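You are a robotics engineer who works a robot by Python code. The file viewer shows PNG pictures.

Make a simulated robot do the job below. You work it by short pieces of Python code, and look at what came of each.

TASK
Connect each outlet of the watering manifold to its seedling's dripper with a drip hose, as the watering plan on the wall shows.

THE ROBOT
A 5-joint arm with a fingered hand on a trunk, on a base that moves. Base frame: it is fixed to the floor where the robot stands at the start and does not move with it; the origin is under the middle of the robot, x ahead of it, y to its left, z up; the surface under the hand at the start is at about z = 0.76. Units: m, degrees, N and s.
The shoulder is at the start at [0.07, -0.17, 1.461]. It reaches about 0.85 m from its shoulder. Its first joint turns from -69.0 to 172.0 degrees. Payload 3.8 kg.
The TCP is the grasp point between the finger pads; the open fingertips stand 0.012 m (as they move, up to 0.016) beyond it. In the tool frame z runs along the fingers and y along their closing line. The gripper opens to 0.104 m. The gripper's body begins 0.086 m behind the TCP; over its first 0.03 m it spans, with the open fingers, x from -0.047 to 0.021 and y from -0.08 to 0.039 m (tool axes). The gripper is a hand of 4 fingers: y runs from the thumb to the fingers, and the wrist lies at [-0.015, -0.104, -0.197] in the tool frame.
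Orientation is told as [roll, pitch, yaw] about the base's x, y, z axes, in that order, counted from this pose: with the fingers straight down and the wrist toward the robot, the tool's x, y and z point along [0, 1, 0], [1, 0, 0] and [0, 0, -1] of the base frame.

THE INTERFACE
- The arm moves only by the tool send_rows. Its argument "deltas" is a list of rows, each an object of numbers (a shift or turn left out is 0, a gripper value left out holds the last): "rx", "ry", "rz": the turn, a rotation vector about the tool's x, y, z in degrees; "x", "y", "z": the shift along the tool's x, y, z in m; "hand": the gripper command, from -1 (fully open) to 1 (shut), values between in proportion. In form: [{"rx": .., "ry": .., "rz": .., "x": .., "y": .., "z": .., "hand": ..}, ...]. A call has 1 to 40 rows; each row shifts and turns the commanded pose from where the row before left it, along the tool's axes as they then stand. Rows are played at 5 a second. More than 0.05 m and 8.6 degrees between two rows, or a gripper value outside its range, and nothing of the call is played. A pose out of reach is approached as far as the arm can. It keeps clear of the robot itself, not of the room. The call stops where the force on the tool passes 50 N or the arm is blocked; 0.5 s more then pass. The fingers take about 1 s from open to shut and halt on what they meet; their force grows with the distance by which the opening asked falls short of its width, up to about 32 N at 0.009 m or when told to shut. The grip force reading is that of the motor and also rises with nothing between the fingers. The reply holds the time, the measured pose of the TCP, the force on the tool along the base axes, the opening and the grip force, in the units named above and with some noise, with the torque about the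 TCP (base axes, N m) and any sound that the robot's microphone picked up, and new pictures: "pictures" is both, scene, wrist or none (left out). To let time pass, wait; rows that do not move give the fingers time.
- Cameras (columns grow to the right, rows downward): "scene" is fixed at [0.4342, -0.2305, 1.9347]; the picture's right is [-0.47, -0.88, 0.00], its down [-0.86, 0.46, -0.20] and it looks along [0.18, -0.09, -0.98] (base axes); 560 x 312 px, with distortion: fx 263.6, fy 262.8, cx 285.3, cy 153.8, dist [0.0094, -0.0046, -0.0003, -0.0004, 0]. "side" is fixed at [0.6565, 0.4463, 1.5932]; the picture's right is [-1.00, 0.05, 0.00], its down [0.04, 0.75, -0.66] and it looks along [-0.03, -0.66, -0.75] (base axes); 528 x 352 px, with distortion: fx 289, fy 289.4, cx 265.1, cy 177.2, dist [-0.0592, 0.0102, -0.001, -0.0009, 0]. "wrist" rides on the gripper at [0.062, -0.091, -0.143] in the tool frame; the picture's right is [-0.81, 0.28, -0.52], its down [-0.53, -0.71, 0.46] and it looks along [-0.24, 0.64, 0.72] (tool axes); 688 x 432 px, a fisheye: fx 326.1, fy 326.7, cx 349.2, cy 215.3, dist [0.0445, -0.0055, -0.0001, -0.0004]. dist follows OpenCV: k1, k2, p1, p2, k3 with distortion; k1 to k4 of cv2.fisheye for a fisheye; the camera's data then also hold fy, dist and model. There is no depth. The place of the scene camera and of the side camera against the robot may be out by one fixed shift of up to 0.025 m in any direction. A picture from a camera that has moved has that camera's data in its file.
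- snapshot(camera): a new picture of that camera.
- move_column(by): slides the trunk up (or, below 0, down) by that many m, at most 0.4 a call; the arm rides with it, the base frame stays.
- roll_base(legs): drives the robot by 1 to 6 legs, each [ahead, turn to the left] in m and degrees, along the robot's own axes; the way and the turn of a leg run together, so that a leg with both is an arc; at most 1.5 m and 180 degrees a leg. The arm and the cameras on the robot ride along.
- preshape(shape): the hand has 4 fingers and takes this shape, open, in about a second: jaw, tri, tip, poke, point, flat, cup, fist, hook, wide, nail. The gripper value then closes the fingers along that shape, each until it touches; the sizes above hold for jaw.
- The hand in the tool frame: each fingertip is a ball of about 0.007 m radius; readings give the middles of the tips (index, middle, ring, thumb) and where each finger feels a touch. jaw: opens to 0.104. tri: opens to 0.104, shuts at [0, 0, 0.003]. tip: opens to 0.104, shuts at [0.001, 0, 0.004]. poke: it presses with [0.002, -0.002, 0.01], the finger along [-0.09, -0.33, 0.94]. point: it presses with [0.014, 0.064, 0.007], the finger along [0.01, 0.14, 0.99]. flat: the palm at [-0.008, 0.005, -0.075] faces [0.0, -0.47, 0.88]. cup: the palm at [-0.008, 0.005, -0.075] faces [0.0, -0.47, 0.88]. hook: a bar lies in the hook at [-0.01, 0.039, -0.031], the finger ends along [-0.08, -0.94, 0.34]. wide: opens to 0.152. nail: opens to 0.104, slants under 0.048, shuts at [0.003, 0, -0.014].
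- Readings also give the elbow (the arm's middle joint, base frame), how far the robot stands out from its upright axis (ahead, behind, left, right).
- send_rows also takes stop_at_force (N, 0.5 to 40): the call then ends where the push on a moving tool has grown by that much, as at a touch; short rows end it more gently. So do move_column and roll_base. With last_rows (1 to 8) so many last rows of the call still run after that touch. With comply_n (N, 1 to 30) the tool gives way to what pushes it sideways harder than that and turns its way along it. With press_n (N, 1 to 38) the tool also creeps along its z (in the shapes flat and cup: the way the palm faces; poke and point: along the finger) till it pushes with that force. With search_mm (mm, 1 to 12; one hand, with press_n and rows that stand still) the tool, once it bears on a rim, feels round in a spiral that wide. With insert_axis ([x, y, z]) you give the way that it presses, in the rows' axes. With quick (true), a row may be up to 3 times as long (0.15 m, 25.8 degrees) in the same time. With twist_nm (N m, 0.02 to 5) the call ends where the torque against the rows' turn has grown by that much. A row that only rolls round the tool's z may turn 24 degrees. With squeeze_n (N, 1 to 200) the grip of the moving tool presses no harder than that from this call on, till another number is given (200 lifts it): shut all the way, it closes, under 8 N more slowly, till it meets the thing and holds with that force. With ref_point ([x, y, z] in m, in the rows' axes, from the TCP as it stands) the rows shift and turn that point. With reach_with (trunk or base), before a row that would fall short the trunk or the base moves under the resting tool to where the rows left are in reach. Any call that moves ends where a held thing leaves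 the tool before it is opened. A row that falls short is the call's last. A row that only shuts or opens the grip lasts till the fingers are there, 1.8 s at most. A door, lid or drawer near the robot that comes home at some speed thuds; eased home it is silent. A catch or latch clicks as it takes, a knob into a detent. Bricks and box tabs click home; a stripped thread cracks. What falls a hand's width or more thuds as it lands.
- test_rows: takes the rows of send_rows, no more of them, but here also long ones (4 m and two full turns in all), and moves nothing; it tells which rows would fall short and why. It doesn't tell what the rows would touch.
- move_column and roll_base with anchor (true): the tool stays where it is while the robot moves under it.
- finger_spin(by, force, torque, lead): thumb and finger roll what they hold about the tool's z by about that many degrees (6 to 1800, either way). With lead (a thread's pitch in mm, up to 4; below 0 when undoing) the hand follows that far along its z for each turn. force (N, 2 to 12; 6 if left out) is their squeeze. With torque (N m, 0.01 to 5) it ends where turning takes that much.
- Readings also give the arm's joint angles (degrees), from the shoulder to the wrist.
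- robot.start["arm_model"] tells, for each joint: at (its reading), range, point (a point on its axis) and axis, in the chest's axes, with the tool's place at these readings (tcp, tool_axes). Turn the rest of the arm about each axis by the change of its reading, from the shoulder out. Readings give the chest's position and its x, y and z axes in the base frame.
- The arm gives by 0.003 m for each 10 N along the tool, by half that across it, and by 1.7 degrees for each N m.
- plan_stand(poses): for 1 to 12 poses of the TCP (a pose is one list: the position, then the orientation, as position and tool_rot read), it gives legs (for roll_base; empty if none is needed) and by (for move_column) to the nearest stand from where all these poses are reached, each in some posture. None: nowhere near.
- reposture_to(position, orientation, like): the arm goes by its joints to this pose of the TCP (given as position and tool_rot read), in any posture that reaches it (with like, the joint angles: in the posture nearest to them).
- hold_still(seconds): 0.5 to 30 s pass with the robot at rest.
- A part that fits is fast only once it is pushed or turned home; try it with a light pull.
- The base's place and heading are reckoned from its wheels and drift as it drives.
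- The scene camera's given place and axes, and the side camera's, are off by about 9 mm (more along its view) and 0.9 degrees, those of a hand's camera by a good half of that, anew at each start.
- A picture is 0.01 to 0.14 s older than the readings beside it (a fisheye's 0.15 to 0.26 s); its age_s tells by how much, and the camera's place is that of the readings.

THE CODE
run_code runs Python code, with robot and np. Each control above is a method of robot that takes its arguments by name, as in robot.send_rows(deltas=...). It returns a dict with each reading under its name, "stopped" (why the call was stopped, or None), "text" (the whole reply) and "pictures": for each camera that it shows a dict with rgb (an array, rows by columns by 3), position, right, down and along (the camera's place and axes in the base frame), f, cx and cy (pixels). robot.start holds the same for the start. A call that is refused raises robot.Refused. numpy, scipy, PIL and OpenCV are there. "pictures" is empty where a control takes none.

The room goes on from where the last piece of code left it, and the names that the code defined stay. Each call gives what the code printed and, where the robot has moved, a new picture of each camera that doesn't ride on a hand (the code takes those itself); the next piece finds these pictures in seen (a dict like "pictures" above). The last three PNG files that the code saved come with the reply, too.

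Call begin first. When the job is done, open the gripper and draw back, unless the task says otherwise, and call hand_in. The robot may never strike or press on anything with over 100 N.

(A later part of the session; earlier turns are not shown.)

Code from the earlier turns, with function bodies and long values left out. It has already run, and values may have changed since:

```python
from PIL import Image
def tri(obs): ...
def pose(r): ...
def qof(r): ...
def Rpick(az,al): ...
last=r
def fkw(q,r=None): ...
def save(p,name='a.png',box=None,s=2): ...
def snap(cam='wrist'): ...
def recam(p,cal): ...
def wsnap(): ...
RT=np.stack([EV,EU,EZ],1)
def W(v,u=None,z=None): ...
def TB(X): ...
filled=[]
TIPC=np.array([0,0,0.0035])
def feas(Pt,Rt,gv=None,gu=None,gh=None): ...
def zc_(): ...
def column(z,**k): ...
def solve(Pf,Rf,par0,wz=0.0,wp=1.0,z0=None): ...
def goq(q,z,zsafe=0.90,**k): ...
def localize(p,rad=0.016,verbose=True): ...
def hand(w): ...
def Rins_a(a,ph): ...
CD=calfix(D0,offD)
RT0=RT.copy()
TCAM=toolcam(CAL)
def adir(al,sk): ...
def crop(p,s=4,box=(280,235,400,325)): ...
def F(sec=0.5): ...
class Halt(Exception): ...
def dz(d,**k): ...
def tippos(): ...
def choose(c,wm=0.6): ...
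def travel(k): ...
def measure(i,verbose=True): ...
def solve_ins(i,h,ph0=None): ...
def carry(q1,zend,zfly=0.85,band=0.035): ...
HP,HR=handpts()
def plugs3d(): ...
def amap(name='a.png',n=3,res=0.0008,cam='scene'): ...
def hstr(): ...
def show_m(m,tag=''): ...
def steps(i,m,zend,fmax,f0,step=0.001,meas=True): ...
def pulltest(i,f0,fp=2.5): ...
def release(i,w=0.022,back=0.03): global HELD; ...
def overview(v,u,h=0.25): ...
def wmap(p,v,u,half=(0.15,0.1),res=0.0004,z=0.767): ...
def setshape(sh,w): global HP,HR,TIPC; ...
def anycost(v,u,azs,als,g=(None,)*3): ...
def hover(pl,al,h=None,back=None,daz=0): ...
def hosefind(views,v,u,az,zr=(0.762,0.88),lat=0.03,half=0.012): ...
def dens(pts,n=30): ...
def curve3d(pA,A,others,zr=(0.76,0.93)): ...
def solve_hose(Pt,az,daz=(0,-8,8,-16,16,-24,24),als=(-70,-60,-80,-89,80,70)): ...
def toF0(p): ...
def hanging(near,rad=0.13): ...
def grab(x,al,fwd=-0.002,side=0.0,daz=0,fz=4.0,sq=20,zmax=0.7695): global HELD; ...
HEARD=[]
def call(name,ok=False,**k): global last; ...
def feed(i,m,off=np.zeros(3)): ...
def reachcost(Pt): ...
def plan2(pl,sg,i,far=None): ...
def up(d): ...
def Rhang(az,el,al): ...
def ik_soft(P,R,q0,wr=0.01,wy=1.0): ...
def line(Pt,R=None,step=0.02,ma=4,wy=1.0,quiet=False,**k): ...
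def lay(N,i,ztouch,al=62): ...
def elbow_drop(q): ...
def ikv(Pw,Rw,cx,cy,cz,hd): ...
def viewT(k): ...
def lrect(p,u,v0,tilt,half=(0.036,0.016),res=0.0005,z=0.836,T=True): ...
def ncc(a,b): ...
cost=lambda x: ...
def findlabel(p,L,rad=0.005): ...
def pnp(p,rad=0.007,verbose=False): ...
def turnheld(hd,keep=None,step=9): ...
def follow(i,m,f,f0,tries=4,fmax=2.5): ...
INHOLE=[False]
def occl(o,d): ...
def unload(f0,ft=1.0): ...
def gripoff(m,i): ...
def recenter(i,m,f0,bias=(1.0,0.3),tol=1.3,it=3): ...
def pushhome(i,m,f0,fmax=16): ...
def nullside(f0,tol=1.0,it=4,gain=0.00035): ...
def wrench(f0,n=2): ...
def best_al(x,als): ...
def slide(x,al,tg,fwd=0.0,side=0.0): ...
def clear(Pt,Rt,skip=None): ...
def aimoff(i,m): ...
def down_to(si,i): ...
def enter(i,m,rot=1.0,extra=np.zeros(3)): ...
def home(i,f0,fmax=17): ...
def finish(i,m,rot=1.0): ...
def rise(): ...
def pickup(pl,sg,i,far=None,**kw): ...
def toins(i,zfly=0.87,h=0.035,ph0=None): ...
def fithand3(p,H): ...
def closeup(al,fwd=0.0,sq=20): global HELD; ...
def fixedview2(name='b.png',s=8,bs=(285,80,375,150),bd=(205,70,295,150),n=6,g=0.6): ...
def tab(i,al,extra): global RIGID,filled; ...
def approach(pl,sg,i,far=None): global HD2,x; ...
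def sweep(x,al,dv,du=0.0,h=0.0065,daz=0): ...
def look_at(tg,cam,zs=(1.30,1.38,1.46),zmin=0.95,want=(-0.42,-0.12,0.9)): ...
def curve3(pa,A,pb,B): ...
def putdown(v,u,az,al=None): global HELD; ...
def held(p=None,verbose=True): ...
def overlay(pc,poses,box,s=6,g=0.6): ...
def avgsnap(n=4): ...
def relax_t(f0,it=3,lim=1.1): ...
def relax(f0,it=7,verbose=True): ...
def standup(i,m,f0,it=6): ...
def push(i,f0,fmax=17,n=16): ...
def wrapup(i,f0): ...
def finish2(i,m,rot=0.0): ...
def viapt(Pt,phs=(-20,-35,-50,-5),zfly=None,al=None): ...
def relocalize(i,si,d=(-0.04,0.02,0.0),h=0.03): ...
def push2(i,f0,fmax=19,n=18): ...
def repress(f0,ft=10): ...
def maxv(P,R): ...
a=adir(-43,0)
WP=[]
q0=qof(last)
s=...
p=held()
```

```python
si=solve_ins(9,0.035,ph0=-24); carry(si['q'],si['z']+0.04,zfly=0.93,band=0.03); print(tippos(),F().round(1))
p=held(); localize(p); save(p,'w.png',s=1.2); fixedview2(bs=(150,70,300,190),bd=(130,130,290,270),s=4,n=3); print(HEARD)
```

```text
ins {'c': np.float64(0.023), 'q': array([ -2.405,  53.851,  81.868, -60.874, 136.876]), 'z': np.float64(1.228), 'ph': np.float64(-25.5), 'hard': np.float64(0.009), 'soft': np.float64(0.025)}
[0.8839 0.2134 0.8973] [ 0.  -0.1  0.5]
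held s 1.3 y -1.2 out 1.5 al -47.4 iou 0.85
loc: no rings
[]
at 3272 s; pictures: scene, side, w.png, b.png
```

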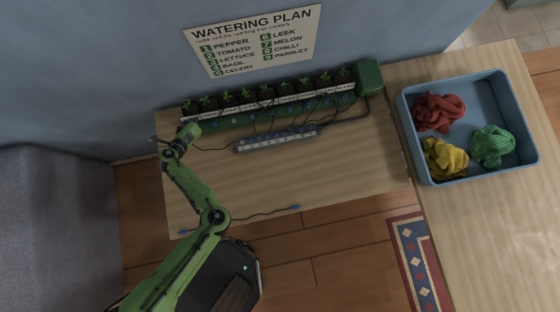

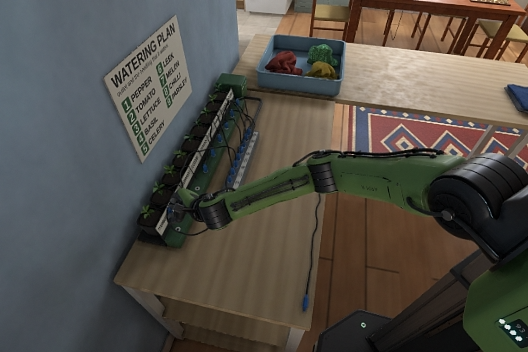

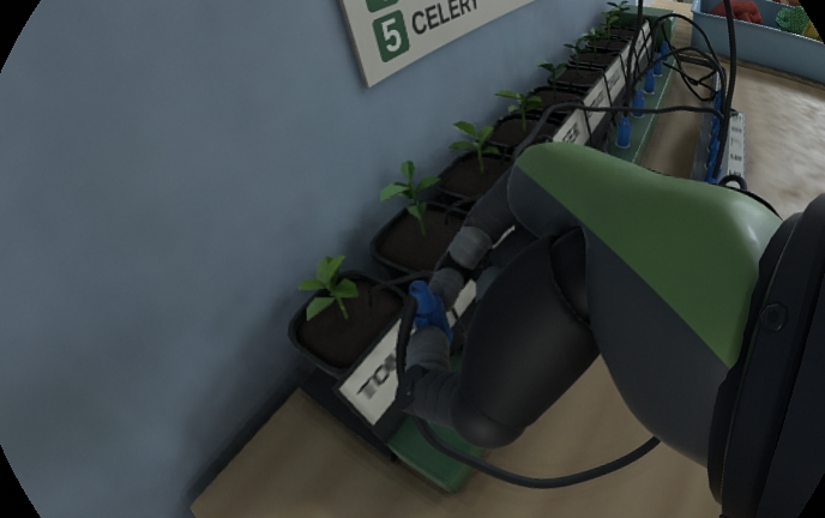

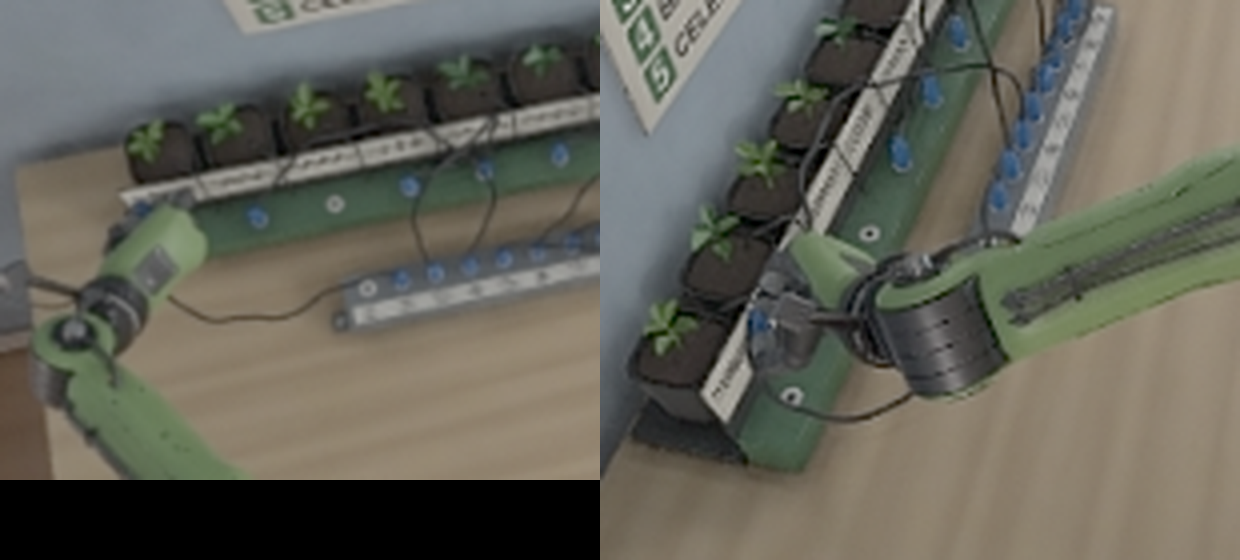

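```python
column(si['z'],stop_at_force=3); print(F().round(1)); si,m=relocalize(9,si,d=(-0.04,0.0,0.0)); save(m['p'],'w.png',s=1.2); fixedview2(bs=(150,70,300,190),bd=(130,130,290,270),s=4,n=3)
```

```text
[0.3 0.1 0. ]
at [0.844 0.215 0.853] q [-11.  57.  92. -67. 145.] ang err 1
held s 1.3 y -1.2 out 2.2 al -45.9 iou 0.84
loc: no rings
pnp ['L9', 'L9', 'L10', 'L10', 'L11'] [-0.05  0.08  0.04 -0.03  0.01  0.01] res 0.26
Traceback (most recent call last):
  File "code231", line 2, in <module>
    column(si['z'],stop_at_force=3); print(F().round(1)); si,m=relocalize(9,si,d=(-0.04,0.0,0.0)); save(m['p'],'w.png',s=1.2); fixedview2(bs=(150,70,300,190),bd=(130,130,290,270),s=4,n=3)
                                                               ~~~~~~~~~~^^^^^^^^^^^^^^^^^^^^^^^^
  File "code192", line 4, in relocalize
    if not ok: raise Halt('no rings')
               ^^^^^^^^^^^^^^^^^^^^^^
Halt: no rings
at 3278 s; pictures: scene, side, w2.png
```

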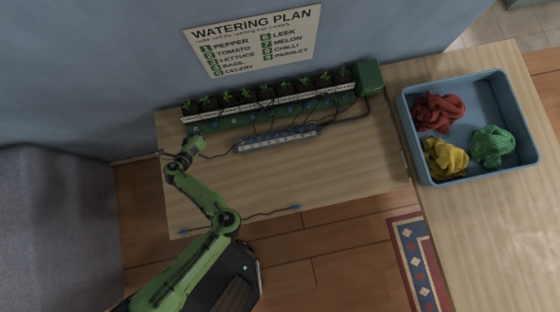

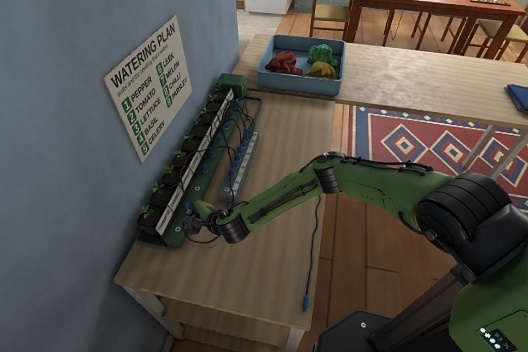

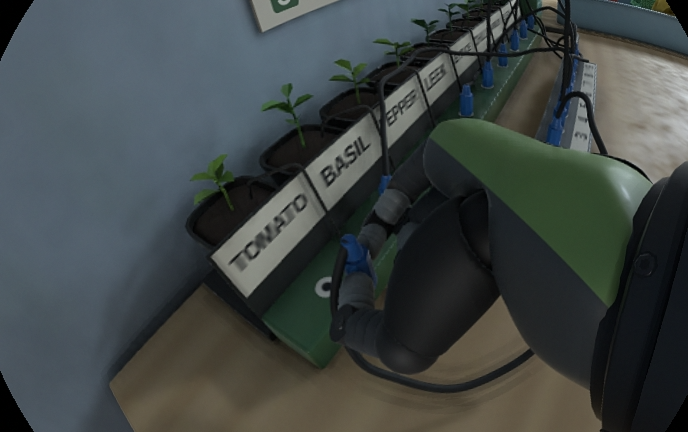

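```python
si=solve_ins(9,0.03,ph0=-24); carry(si['q'],si['z'],zfly=0.822,band=0.015); F(); m=measure(9); print(m['ids'])
ent,m,f0=enter(9,m,1.0); print(ent); save(m['p'],'w.png',s=1.3)
```

```text
ins {'c': np.float64(0.028), 'q': array([ -3.682,  54.723,  82.494, -59.399, 138.191]), 'z': np.float64(1.22), 'ph': np.float64(-24.0), 'hard': np.float64(0.007), 'soft': np.float64(0.025)}
 tip-socket [ 1.4  2.8 29.3] tilt [-0.7 -0.4] | s 2.0 y -1.4 out 1.6 al -46.6 iou 0.87 rings 1
['L12']
centered tip-socket [ 0.4 -0.4 13.2] tilt [ 0.1 -0.2] | s 2.3 y -1.3 out 1.9 al -45.8 iou 0.86 rings 2
centered tip-socket [0.7 0.5 4.1] tilt [-0.7 -0.5] | s 2.0 y -1.3 out 2.0 al -46.7 iou 0.86 rings 2
 3.1:(0.7,-0.3,-0.1) 2.1:(0.3,-0.0,0.2) 1.1:(0.4,-0.1,-0.3) 0.1:(0.6,0.2,-0.1) -0.9:(0.8,0.2,0.1) -1.9:(1.3,-0.3,2.6) -2.9:(2.7,-0.7,1.3) -3.9:(3.6,-1.3,1.9) -4.9:(3.2,-1.8,3.2)
 tip-socket [ 1.1 -0.5 -4.3] tilt [ 0.1 -0.3] | s 2.4 y -1.3 out 1.7 al -45.8 iou 0.86 rings 2
 -5.5:(0.9,0.2,1.0)
 tip-socket [ 1.1 -0.1 -4.2] tilt [-1.8 -1. ] | s 1.7 y -1.5 out 2.3 al -47.8 iou 0.84 rings 2
True
at 3301 s; pictures: scene, side, w.png
```

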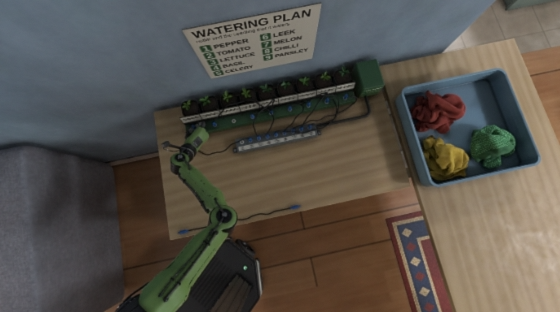

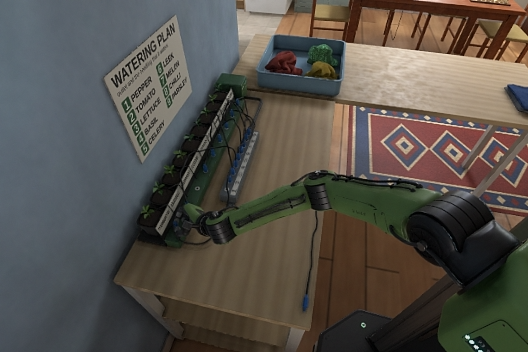

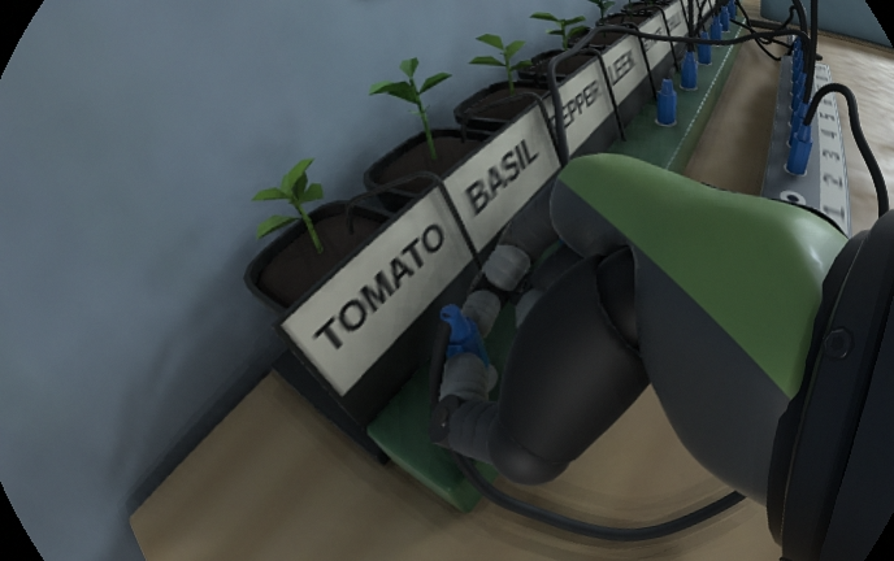

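```python
def seat(i,f0,ft=13.5):
    for k in range(6):
        dz(-0.0012); f=(F()-f0)@RT
        if f[2]>ft: break
    m=measure(i,False); show_m(m,f'seated F {f.round(1)}'); return m
def lightpull(i,f0):
    HEARD.clear(); unload(f0,1.5); log=[]
    for k in range(8):
        dz(0.001); f=(F()-f0)@RT; log.append(round(float(f[2]),1))
        if f[2]<-1.8 or HEARD: break
    m=measure(i,False); show_m(m,f'pull {log}')
    if HEARD or f[2]>-1.8 or m['d'][2]>-9: raise Halt('pull test failed')
ok,m=push2(9,f0); print(ok)
if ok: m=seat(9,f0)
save(m['p'],'w.png',s=1.3)
```

```text
F [ 1.2 -0.5  1.9] M -0.02 grip [ 2.   0.3 18.4] tip-socket [ 0.8 -0.3 -5.6] tilt [-2.9 -1.4] | s 1.2 y -1.6 out 2.4 al -49.0 iou 0.81 rings 2
F [ 1.4 -0.1  2.7] M -0.00 grip [ 1.6 -1.3 17.9] tip-socket [ 1.  -1.5 -6.1] tilt [-1.3 -0.5] | s 1.9 y -1.3 out 2.1 al -47.4 iou 0.82 rings 1
F [ 1.5 -0.3  4.7] M -0.01 grip [ 1.3 -0.1 17.3] tip-socket [ 0.9 -0.4 -6.7] tilt [-1.  -0.8] | s 1.6 y -1.5 out 2.1 al -47.3 iou 0.83 rings 2
F [ 1.9 -1.1  7.5] M -0.07 grip [ 1.2  0.2 16.9] tip-socket [ 0.8 -0.1 -7.1] tilt [-1.1 -0.8] | s 1.6 y -1.5 out 2.1 al -47.3 iou 0.83 rings 2
F [ 1.9 -2.1  8.7] M -0.05 grip [ 1.5 -0.2 16.3] tip-socket [ 1.  -0.5 -7.7] tilt [-1.  -0.7] | s 1.5 y -1.5 out 2.1 al -47.2 iou 0.83 rings 2
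F [ 1.7 -1.  11. ] M -0.05 grip [ 2.1 -2.2 15.2] tip-socket [ 2.1 -2.4 -8.8] tilt [-0.  -0.4] | s 1.1 y -1.4 out 2.2 al -46.4 iou 0.83 rings 1
F [-0.4 -0.2  8.2] M -0.02 grip [ 1.8 -1.4 13.4] tip-socket [  1.7  -1.6 -10.6] tilt [-0.3 -0.5] | s 1.3 y -1.4 out 2.3 al -46.6 iou 0.83 rings 1
SOUND heard: snap
F [ 1.5 -0.6  8.4] M -0.03 grip [ 1.4 -0.7 12.2] tip-socket [  1.4  -0.8 -11.8] tilt [ 0.  -0.3] | s 1.0 y -1.4 out 2.2 al -46.2 iou 0.83 rings 2
True
seated F [-0.9 -1.4 15.1] tip-socket [  1.4  -0.7 -12.4] tilt [ 0.1 -0.5] | s 0.6 y -1.4 out 2.2 al -46.5 iou 0.83 rings 2
at 3317 s; pictures: scene, side, w.png
```

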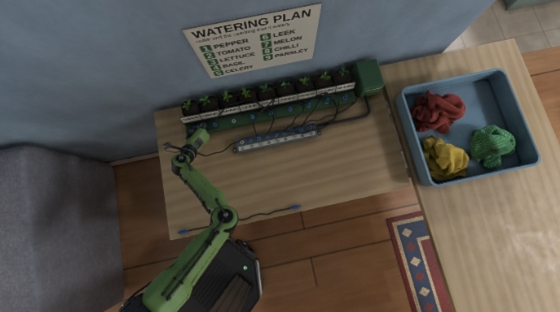

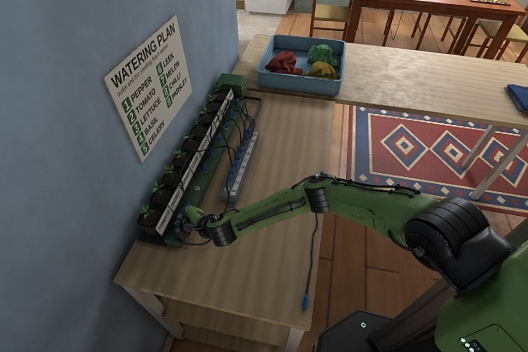

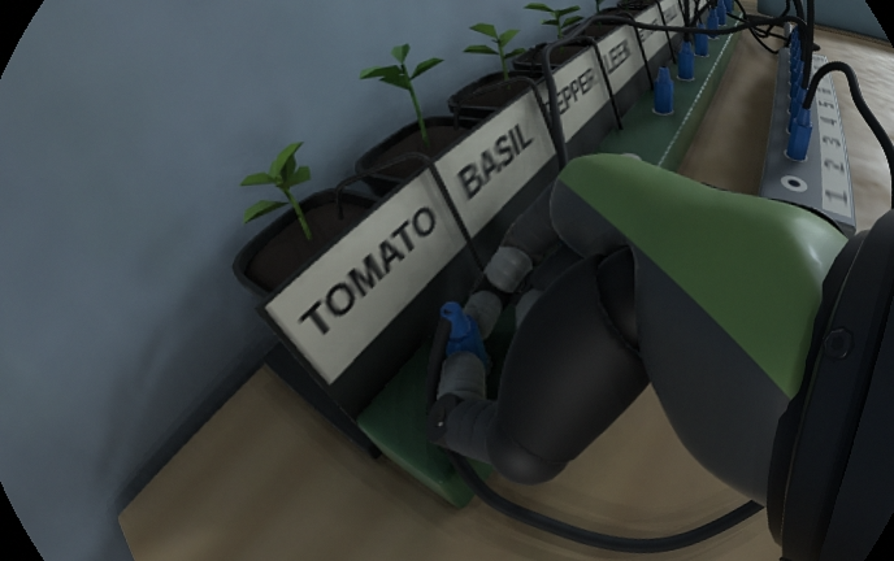

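```python
lightpull(9,f0); repress(f0); INHOLE[0]=False; release(9); print(F().round(1),HEARD); save(wsnap(),'w.png',s=1)
rise(); t=tippos(); line([0.80,0.36,t[2]],step=0.015,wy=0.1,stop_at_force=4); im=amap(); fixedview2(bs=(170,80,320,190),bd=(150,130,300,270),s=4,n=3); print(filled)
```

```text
pull [-0.9, -2.9] tip-socket [  1.1  -1.8 -12.4] tilt [-0.5 -0.5] | s 1.5 y -1.5 out 2.4 al -46.6 iou 0.83 rings 1
repressed [-0.6 -0.7 11.7] []
[-0.2 -0.1  0.1] []
at [0.799 0.36  1.004] q [-12.  52. 105. -54. 126.] ang err 32
[15, 8, 7, 14, 6, 17, 5, 12, 4, 16, 3, 10, 2, 13, 1, 9]
at 3351 s; pictures: scene, side, w.png, a.png, b.png
```

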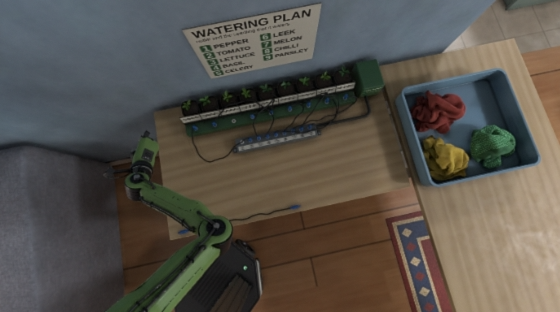

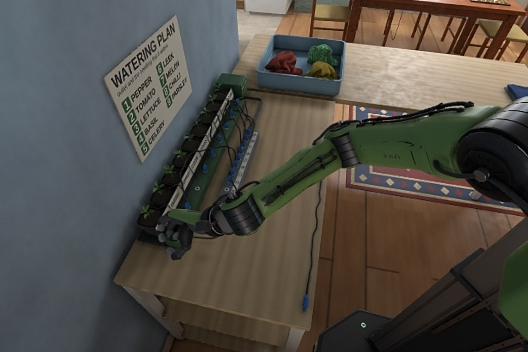

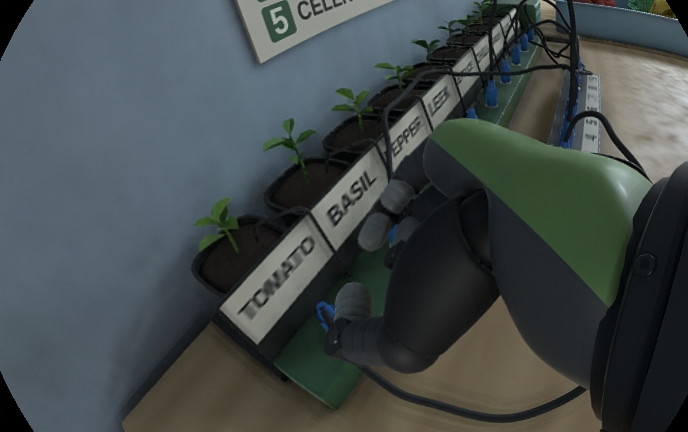

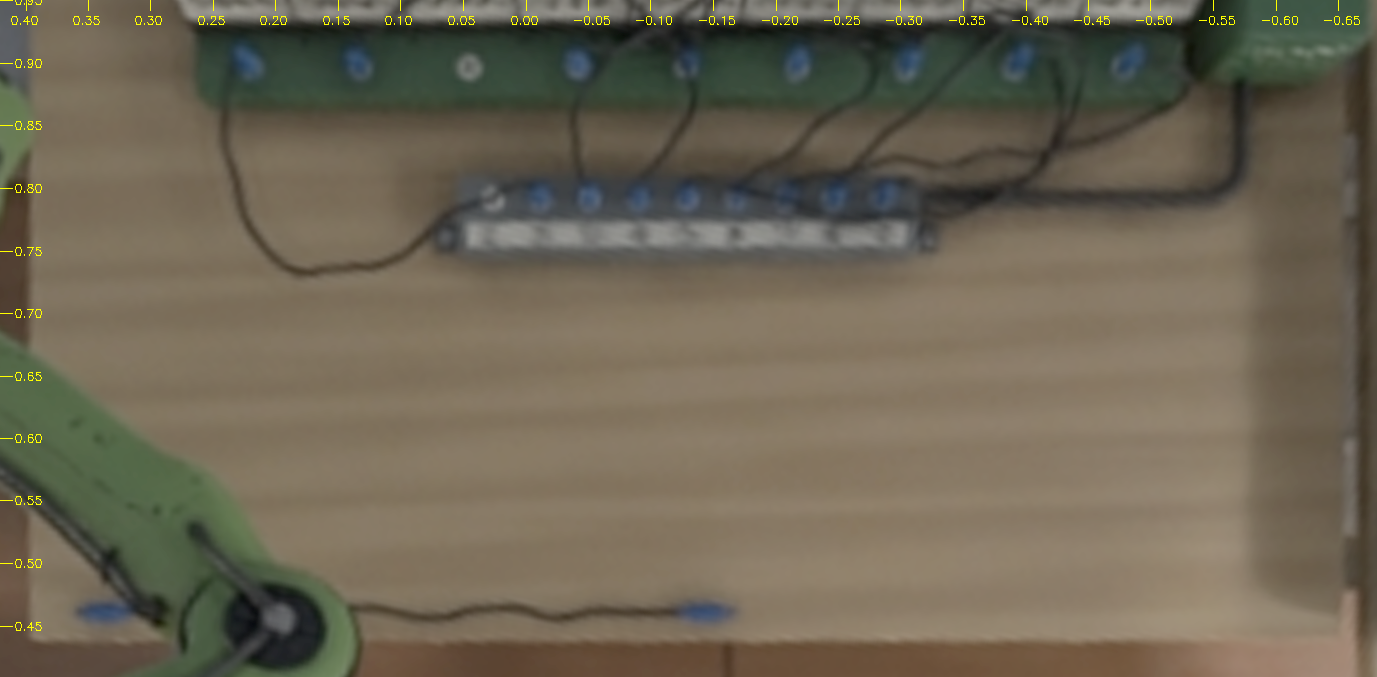

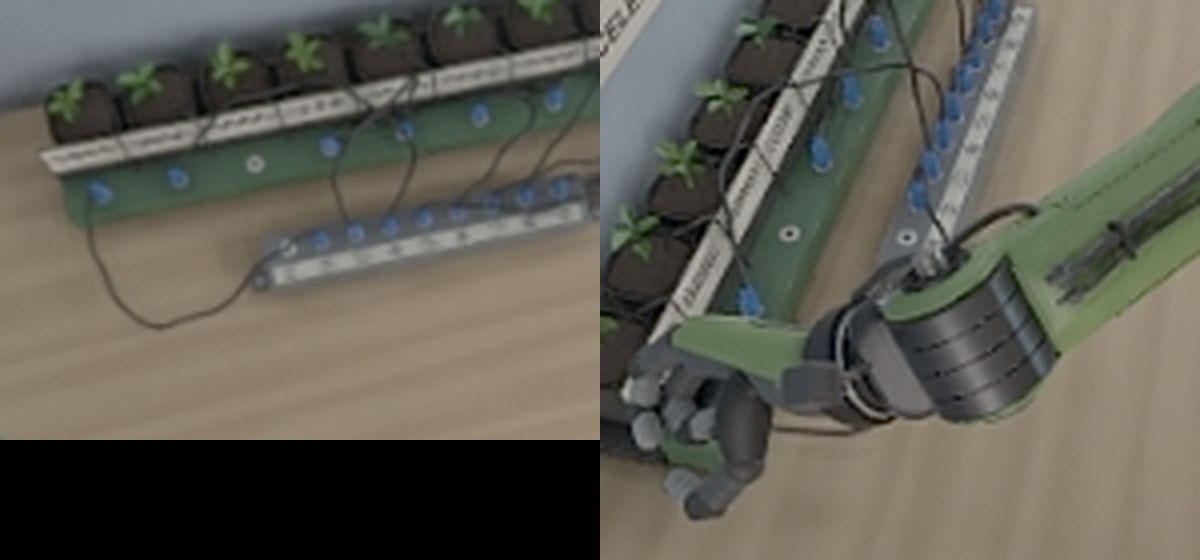

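```python
def hosecost(Pt,az,als=(-70,-80,-60)):
    best=None
    for al in als:
        Rt=RT.T@Rpick(az,al); c,z=feas(np.array(Pt)-Rt@TIPC,Rt,None,None,None); best=c if best is None else np.minimum(best,c)
    return best
c=hosecost((0.735,0.14,0.768),-90)+hosecost((0.80,0.12,0.95),-100,(-45,-55,-70))*0.5+hosecost((0.90,0.07,0.93),-105,(-35,-45,-60))*0.5; print(c.min()); k=choose(c)
```

```text
0.08746013569511013
stand 0.06 0.36 47 cost 0.25 0.42
at 3351 s; pictures: none, as the robot has not moved
```

```python
travel(k); setshape('nail',0.024); s=hover((0.735,0.14,-90),-65,h=0.10,back=0.03); F(); p=wsnap(); localize(p); pc,ids=pnp(p); save(pc,'w.png',s=1); save(wmap(pc,0.75,0.13,half=(0.12,0.08),res=0.0003,z=0.763),'a.png',s=1); print(tippos(),s['par'])
```

```text
base [ 0.0572  0.3639 47.2514]
loc: no rings
[0.7379 0.1708 0.8679] -61.0
at 3362 s; pictures: scene, side, w.png, a.png
```

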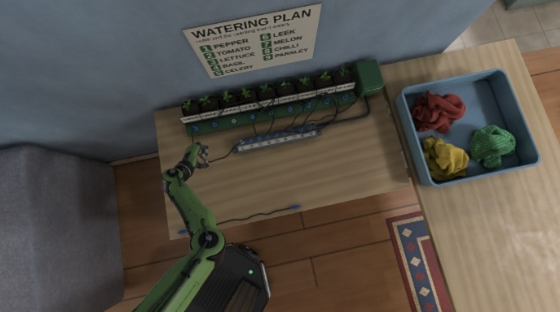

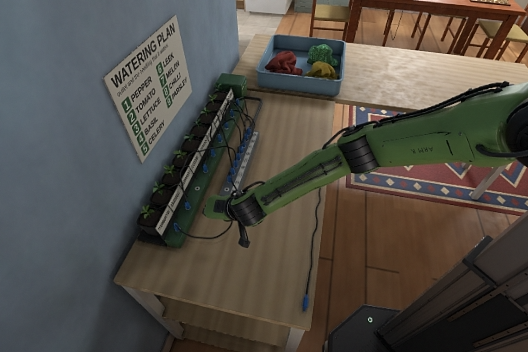

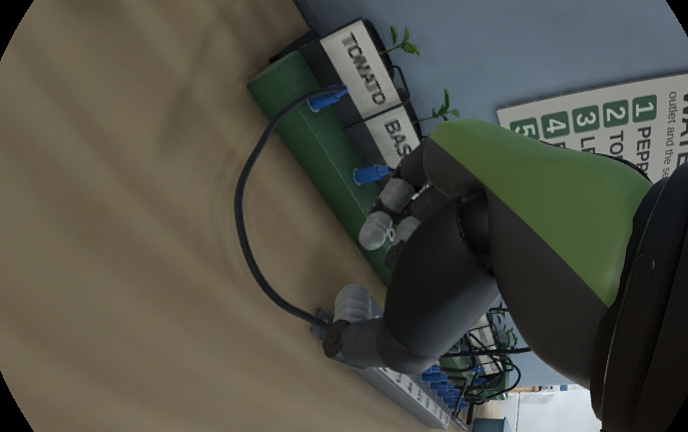

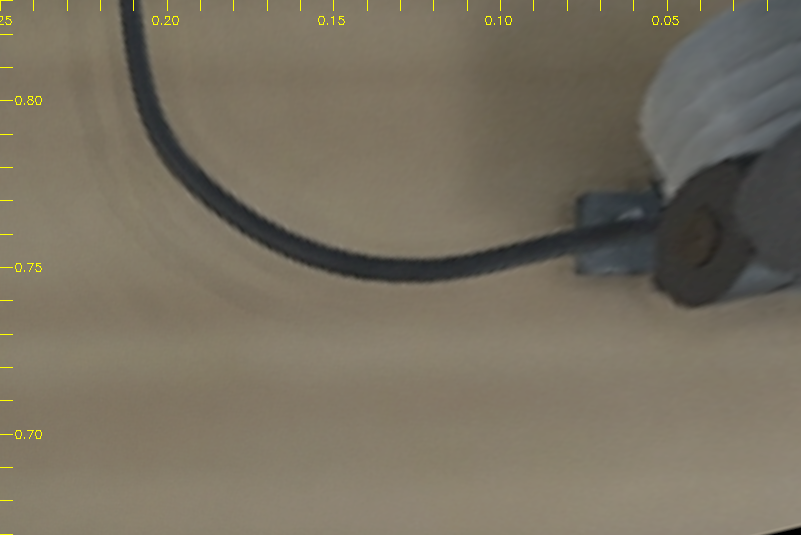

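```python
sd=recam(snap('side'),CD); sd['rgb']=np.mean([snap('side')['rgb'] for _ in range(4)],0).astype(np.uint8)
im=(255*(sd['rgb'][190:260,165:255]/255.)**0.7).astype(np.uint8); Image.fromarray(im).resize((900,700),Image.LANCZOS).save('a.png')
# darkest row in each column of the side picture along the belly
g=sd['rgb'].astype(float).mean(2); pts=[]
for xx in range(188,228,3):
    col=g[226:243,xx]; k_=col.argmin(); w=np.maximum(0,np.median(col)-col); w[:max(0,k_-2)]=0; w[k_+3:]=0; pts.append((xx,226+(w*np.arange(len(col))).sum()/w.sum()))
print(np.round(pts,1))
pw=toF0(pc); Aw=[(270,128),(250,163),(240,195),(239,220),(246,252),(262,282),(285,305),(310,320)]
Bd=np.vstack([np.linspace(pts[i],pts[i+1],10) for i in range(len(pts)-1)])
for a_ in Aw:
    r=[tri([(pw,np.array(a_,float)),(sd,b)]) for b in Bd]; e=np.array([np.abs(np.array(x_[1])).sum() for x_ in r]); k_=e.argmin(); print(a_,(r[k_][0]@RT0).round(3),e[k_].round(2),Bd[k_].round(0))
```

```text
[[188.  234.7]
 [191.  236. ]
 [194.  236.7]
 [197.  237.1]
 [200.  237.3]
 [203.  237.6]
 [206.  237.8]
 [209.  237.8]
 [212.  237.7]
 [215.  236.9]
 [218.  235.7]
 [221.  233.8]
 [224.  231.8]
 [227.  229.1]]
(270, 128) [0.81  0.231 0.807] 0.0 [197. 237.]
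(250, 163) [0.787 0.222 0.796] 0.4 [206. 238.]
(240, 195) [0.928 0.117 0.577] 0.0 [190. 236.]
(239, 220) [0.752 0.206 0.796] 0.6 [218. 236.]
(246, 252) [0.739 0.192 0.798] 0.4 [223. 232.]
(262, 282) [0.726 0.183 0.811] 7.5 [227. 229.]
(285, 305) [0.708 0.205 0.855] 29.5 [227. 229.]
(310, 320) [0.695 0.223 0.889] 48.9 [227. 229.]
at 3362 s; pictures: a.png
```

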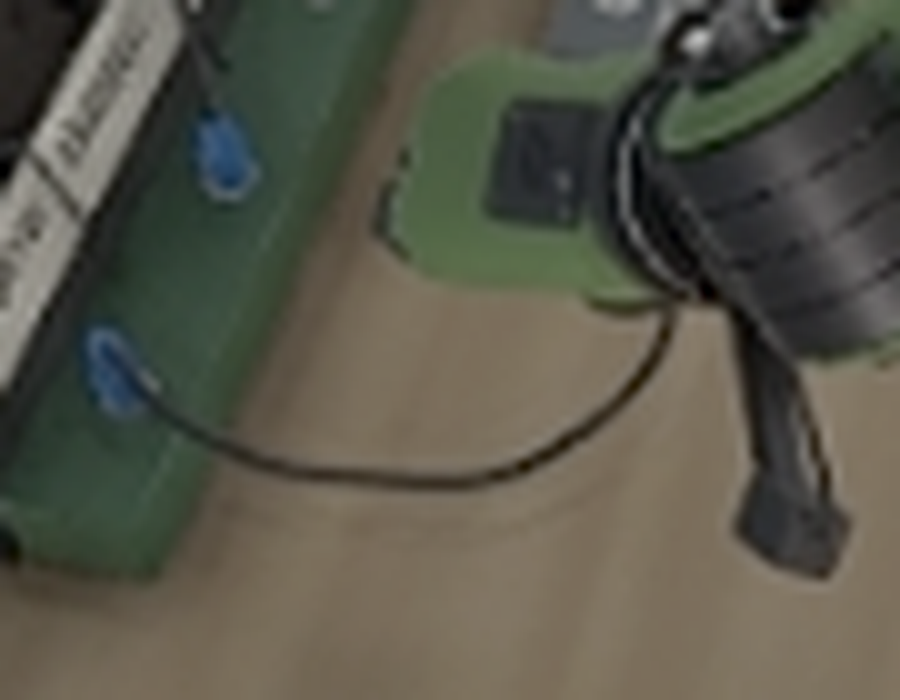

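```python
setshape('nail',0.036); Pt=(0.729,0.135,0.793)
s=solve(lambda R:W(*Pt)-R@TIPC,lambda a:Rpick(-88,a),-58,wp=0.3); print({k_:np.round(s[k_],3) for k_ in ('c','q','z','par')},clear(TB(s['P']),RT.T@s['R'])); assert s['c']<3
goq(s['q'],s['z']+0.04,zsafe=0.82); F(); p1=wsnap(); column(s['z'],stop_at_force=2.5); print(F().round(1),tippos(),last.get('touch')); p2=wsnap()
save(np.hstack([crop(p1,3,(250,170,450,380)),crop(p2,3,(250,170,450,380))]),'a.png',s=1)
```

```text
{'c': np.float64(0.013), 'q': array([-14.888,  49.372,  71.473, -54.432,  48.701]), 'z': np.float64(1.32), 'par': np.float64(-58.0)} (np.float64(0.025141406700573972), np.float64(0.05500000000000001))
[-0.2 -0.1 -0.1] [0.7341 0.1332 0.7951] None
at 3369 s; pictures: scene, side, a.png
```

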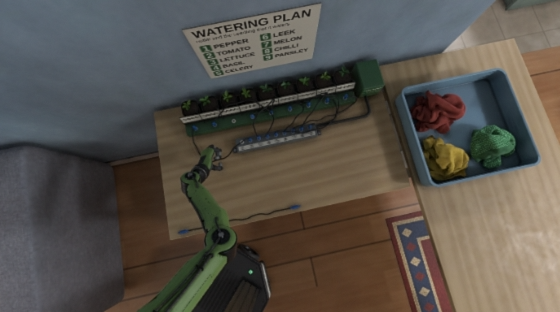

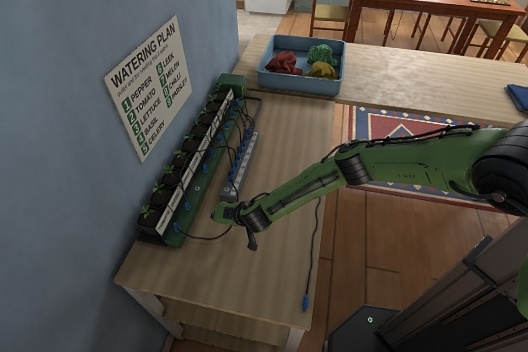

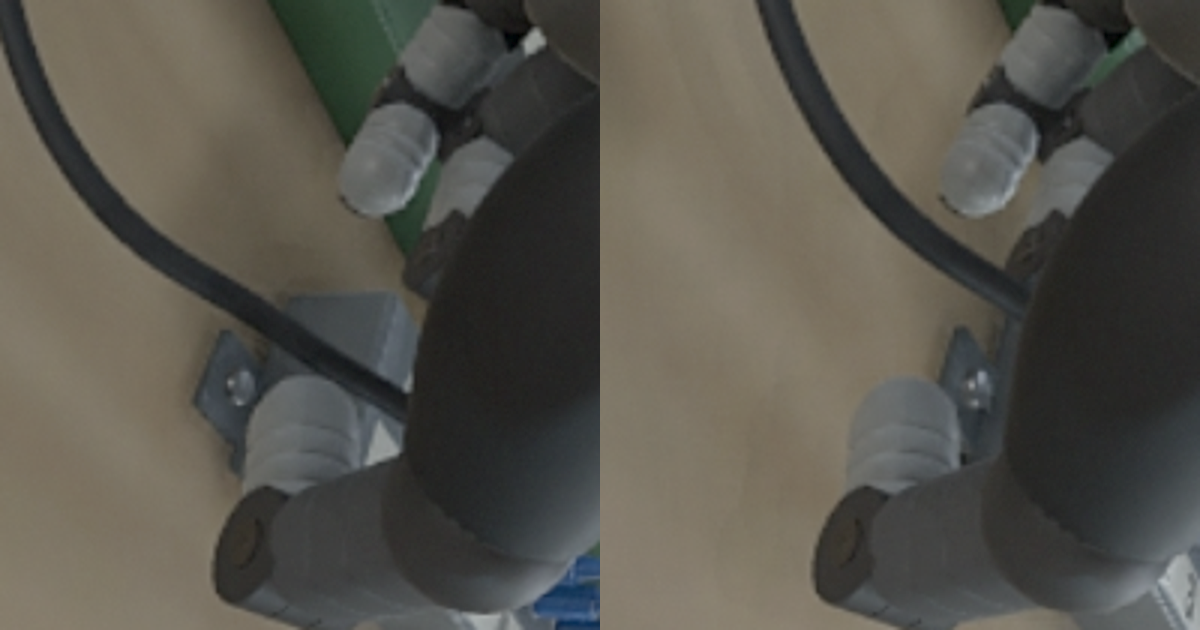

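```python
HEARD.clear(); dz(-0.008,stop_at_force=2.5); call('send_rows',deltas=[{'hand':1.0},{},{},{}],squeeze_n=4); print(last['width'],last.get('touch'),F().round(1)); p1=wsnap()
dz(0.05,stop_at_force=2.5); print(last['width'],last.get('touch'),F().round(1),tippos()); p2=wsnap()
save(np.hstack([crop(p1,3,(250,170,450,380)),crop(p2,3,(250,170,450,380))]),'a.png',s=1)
```

```text
0.0 None [-0.1 -0.2  0.2]
0.0 None [ 0.3 -0.   0. ] [0.7349 0.1325 0.8354]
at 3380 s; pictures: scene, side, a.png
```

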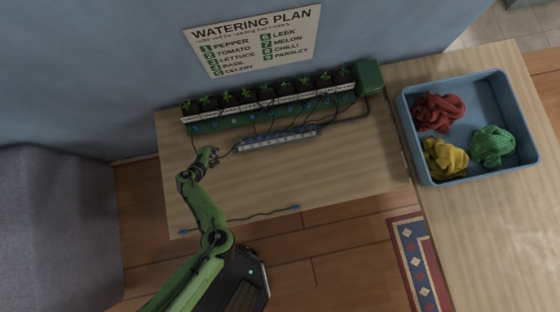

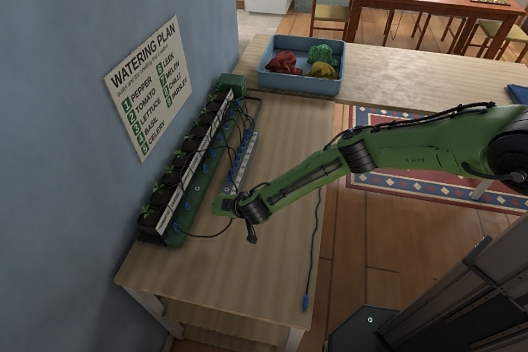

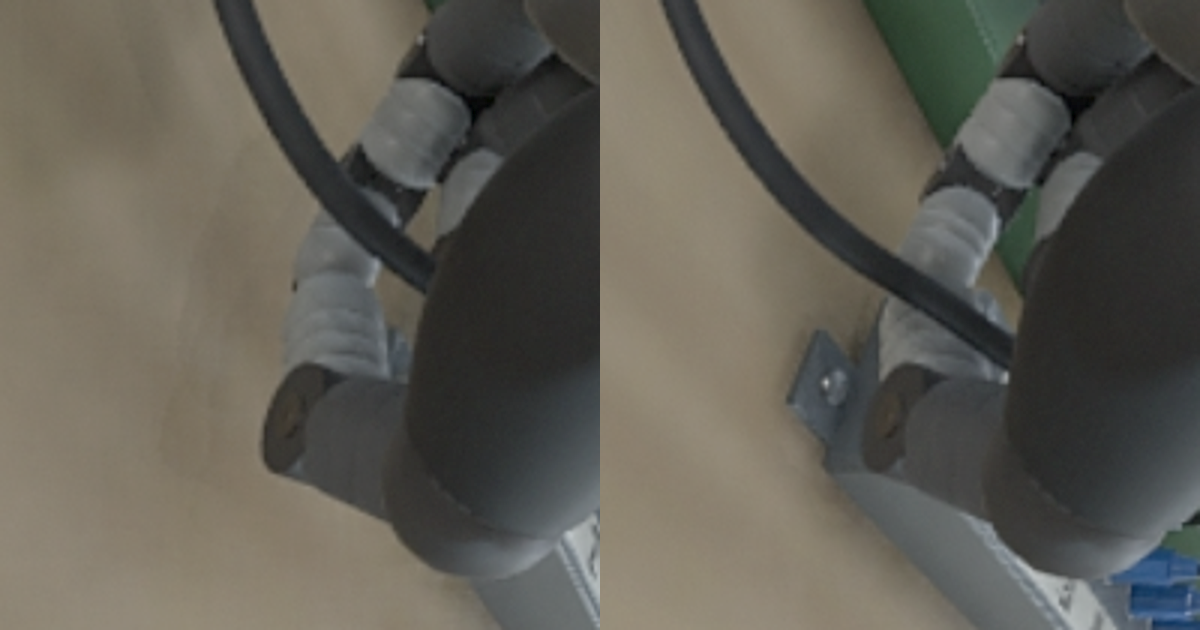

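```python
dz(0.055,stop_at_force=2.5); print(F().round(1),tippos())
for Pt,az,al in (((0.77,0.125,0.925),-92,-52),((0.83,0.10,0.95),-100,-48),((0.89,0.075,0.94),-105,-45)):
    q,e,a_=ik_soft(W(*Pt),Rpick(az,al),qof(last),wy=0.3); mv=maxv(*fkw(q)); print(Pt,q.round(),round(e,4),round(a_),mv); assert mv<0.985 and e<0.003
    line(Pt,Rpick(az,al),step=0.008,ma=2.5,wy=0.3,stop_at_force=2.5); print(F().round(1),HEARD)
save(wsnap(),'w.png',s=1); fixedview2(bs=(170,70,320,190),bd=(140,120,300,270),s=4,n=3)
```

```text
[ 0.  -0.5 -0. ] [0.7349 0.1335 0.8892]
(0.77, 0.125, 0.925) [ -8.  51.  67. -58.  42.] 0.0 3 0.824
at [0.769 0.125 0.926] q [ -7.  51.  67. -60.  42.] ang err 1
[-0.1 -0.2  0.1] []
(0.83, 0.1, 0.95) [  6.  52.  50. -50.  29.] 0.0 12 0.884
at [0.83 0.1  0.95] q [  8.  51.  48. -51.  28.] ang err 11
[ 0.2 -0.1  0.3] []
(0.89, 0.075, 0.94) [13. 51. 25. -6. -5.] 0.0103 51 0.915
Traceback (most recent call last):
  File "code240", line 4, in <module>
    q,e,a_=ik_soft(W(*Pt),Rpick(az,al),qof(last),wy=0.3); mv=maxv(*fkw(q)); print(Pt,q.round(),round(e,4),round(a_),mv); assert mv<0.985 and e<0.003
                                                                                                                                ^^^^^^^^^^^^^^^^^^^^
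AssertionError
at 3396 s; pictures: scene, side
```

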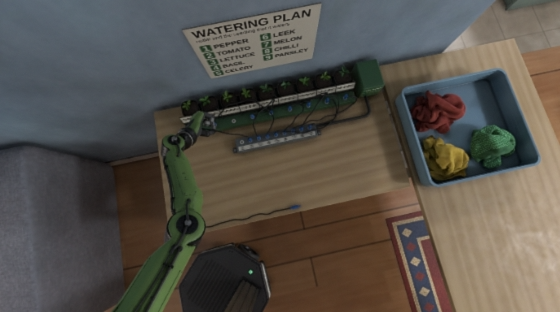

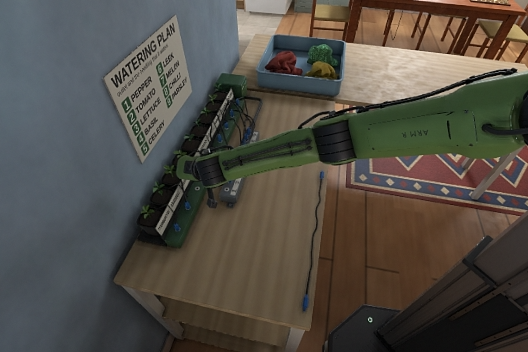

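```python
ss=[solve(lambda R:W(0.905,0.07,0.937)-R@TIPC,lambda a:Rpick(az,a),-45,wp=0.1) for az in (-115,-105,-95,-85)]
for s in ss: print({k_:np.round(s[k_],3) for k_ in ('c','q','z','par')},maxv(s['P'],s['R']),np.round(clear(TB(s['P']),RT.T@s['R']),3))
s=min(ss,key=lambda s:s['c']); assert s['c']<3 and maxv(s['P'],s['R'])<0.985
carry(s['q'],s['z'],zfly=0.925,band=0.015); print(tippos(),F().round(1),HEARD)
save(wsnap(),'w.png',s=1); fixedview2(bs=(170,70,320,190),bd=(140,120,300,270),s=4,n=3)
```

```text
{'c': np.float64(inf), 'q': array([ 96.122,  56.124,  10.962, -64.371, -28.973]), 'z': np.float64(0.98), 'par': np.float64(-45.0)} 0.964 [0.01  0.055]
{'c': np.float64(3.4), 'q': array([ 52.5  ,  64.058,  37.64 , -74.089,   3.87 ]), 'z': np.float64(1.116), 'par': np.float64(-59.0)} 0.963 [0.011 0.055]
{'c': np.float64(0.019), 'q': array([ 40.954,  65.474,  48.981, -74.393,  -2.626]), 'z': np.float64(1.104), 'par': np.float64(-45.0)} 0.961 [0.01  0.055]
{'c': np.float64(0.522), 'q': array([ 22.913,  59.606,  43.149, -52.759,   6.558]), 'z': np.float64(1.256), 'par': np.float64(-41.0)} 0.958 [0.01  0.055]
[0.9087 0.0697 0.9349] [-0.  -0.2  0.4] []
at 3433 s; pictures: scene, side, w.png, b.png
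```

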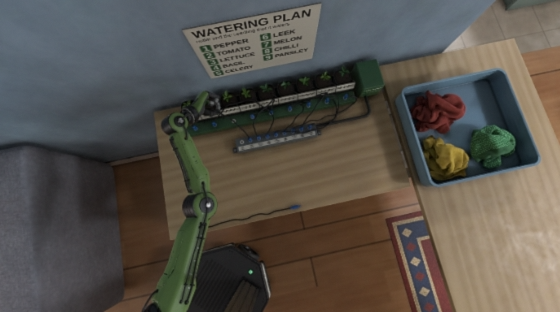

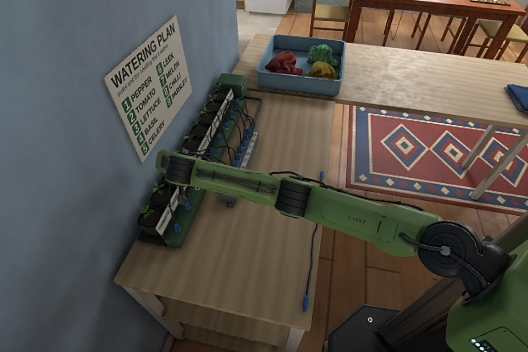

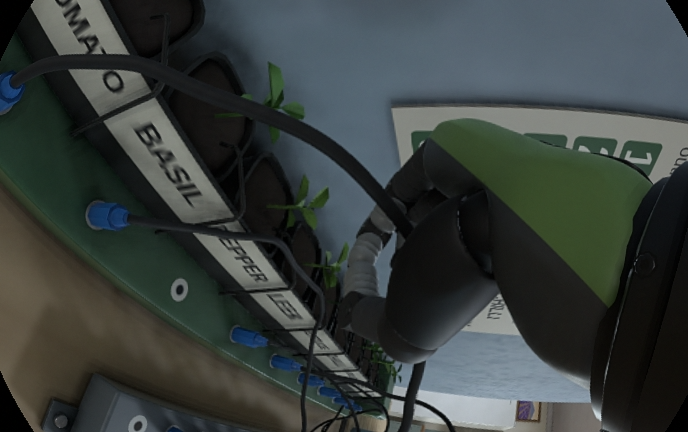

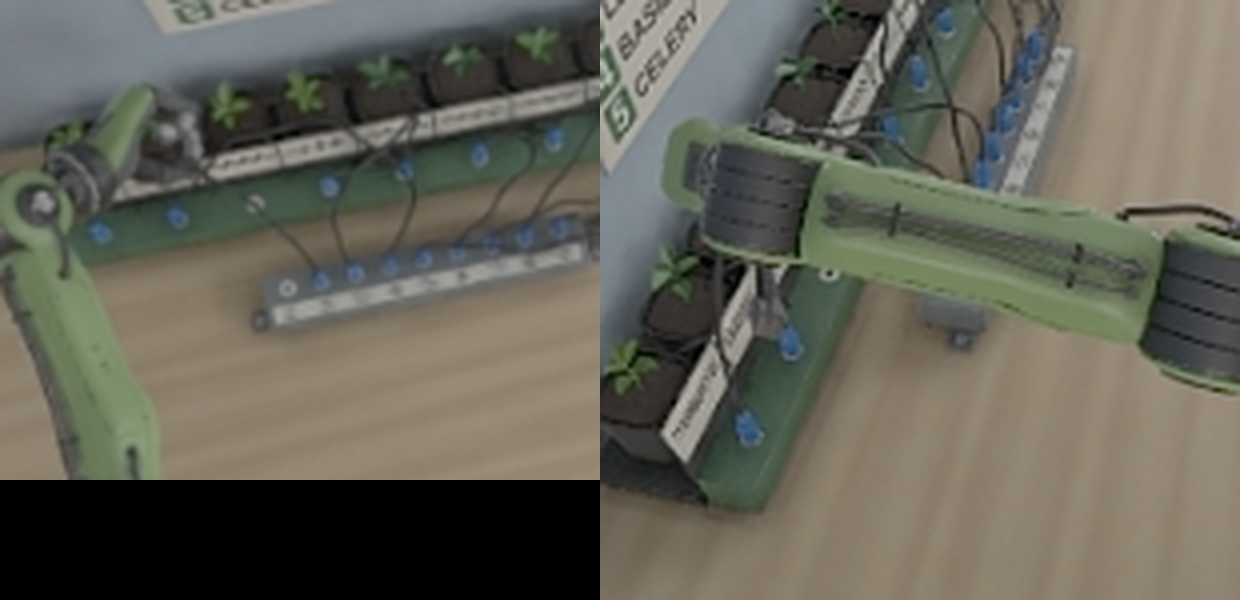

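```python
call('send_rows',deltas=[{'hand':hand(0.042)},{},{},{}],squeeze_n=20); print(F().round(1)); dz(0.05,stop_at_force=2); print(F().round(1)); p1=wsnap(); dz(0.07,stop_at_force=2); print(F(1.5).round(1),HEARD,tippos()); p2=wsnap(); save(np.hstack([p1['rgb'],p2['rgb']]),'w.png',s=1)
fixedview2(bs=(170,70,320,190),bd=(140,120,300,270),s=4,n=3)
```

```text
[ 0.  -0.   0.2]
[-0.1  0.2 -2.2]
[-1.2 -0.4 -3.2] [] [0.9103 0.0691 0.9894]
at 3445 s; pictures: scene, side, w.png, b.png
```

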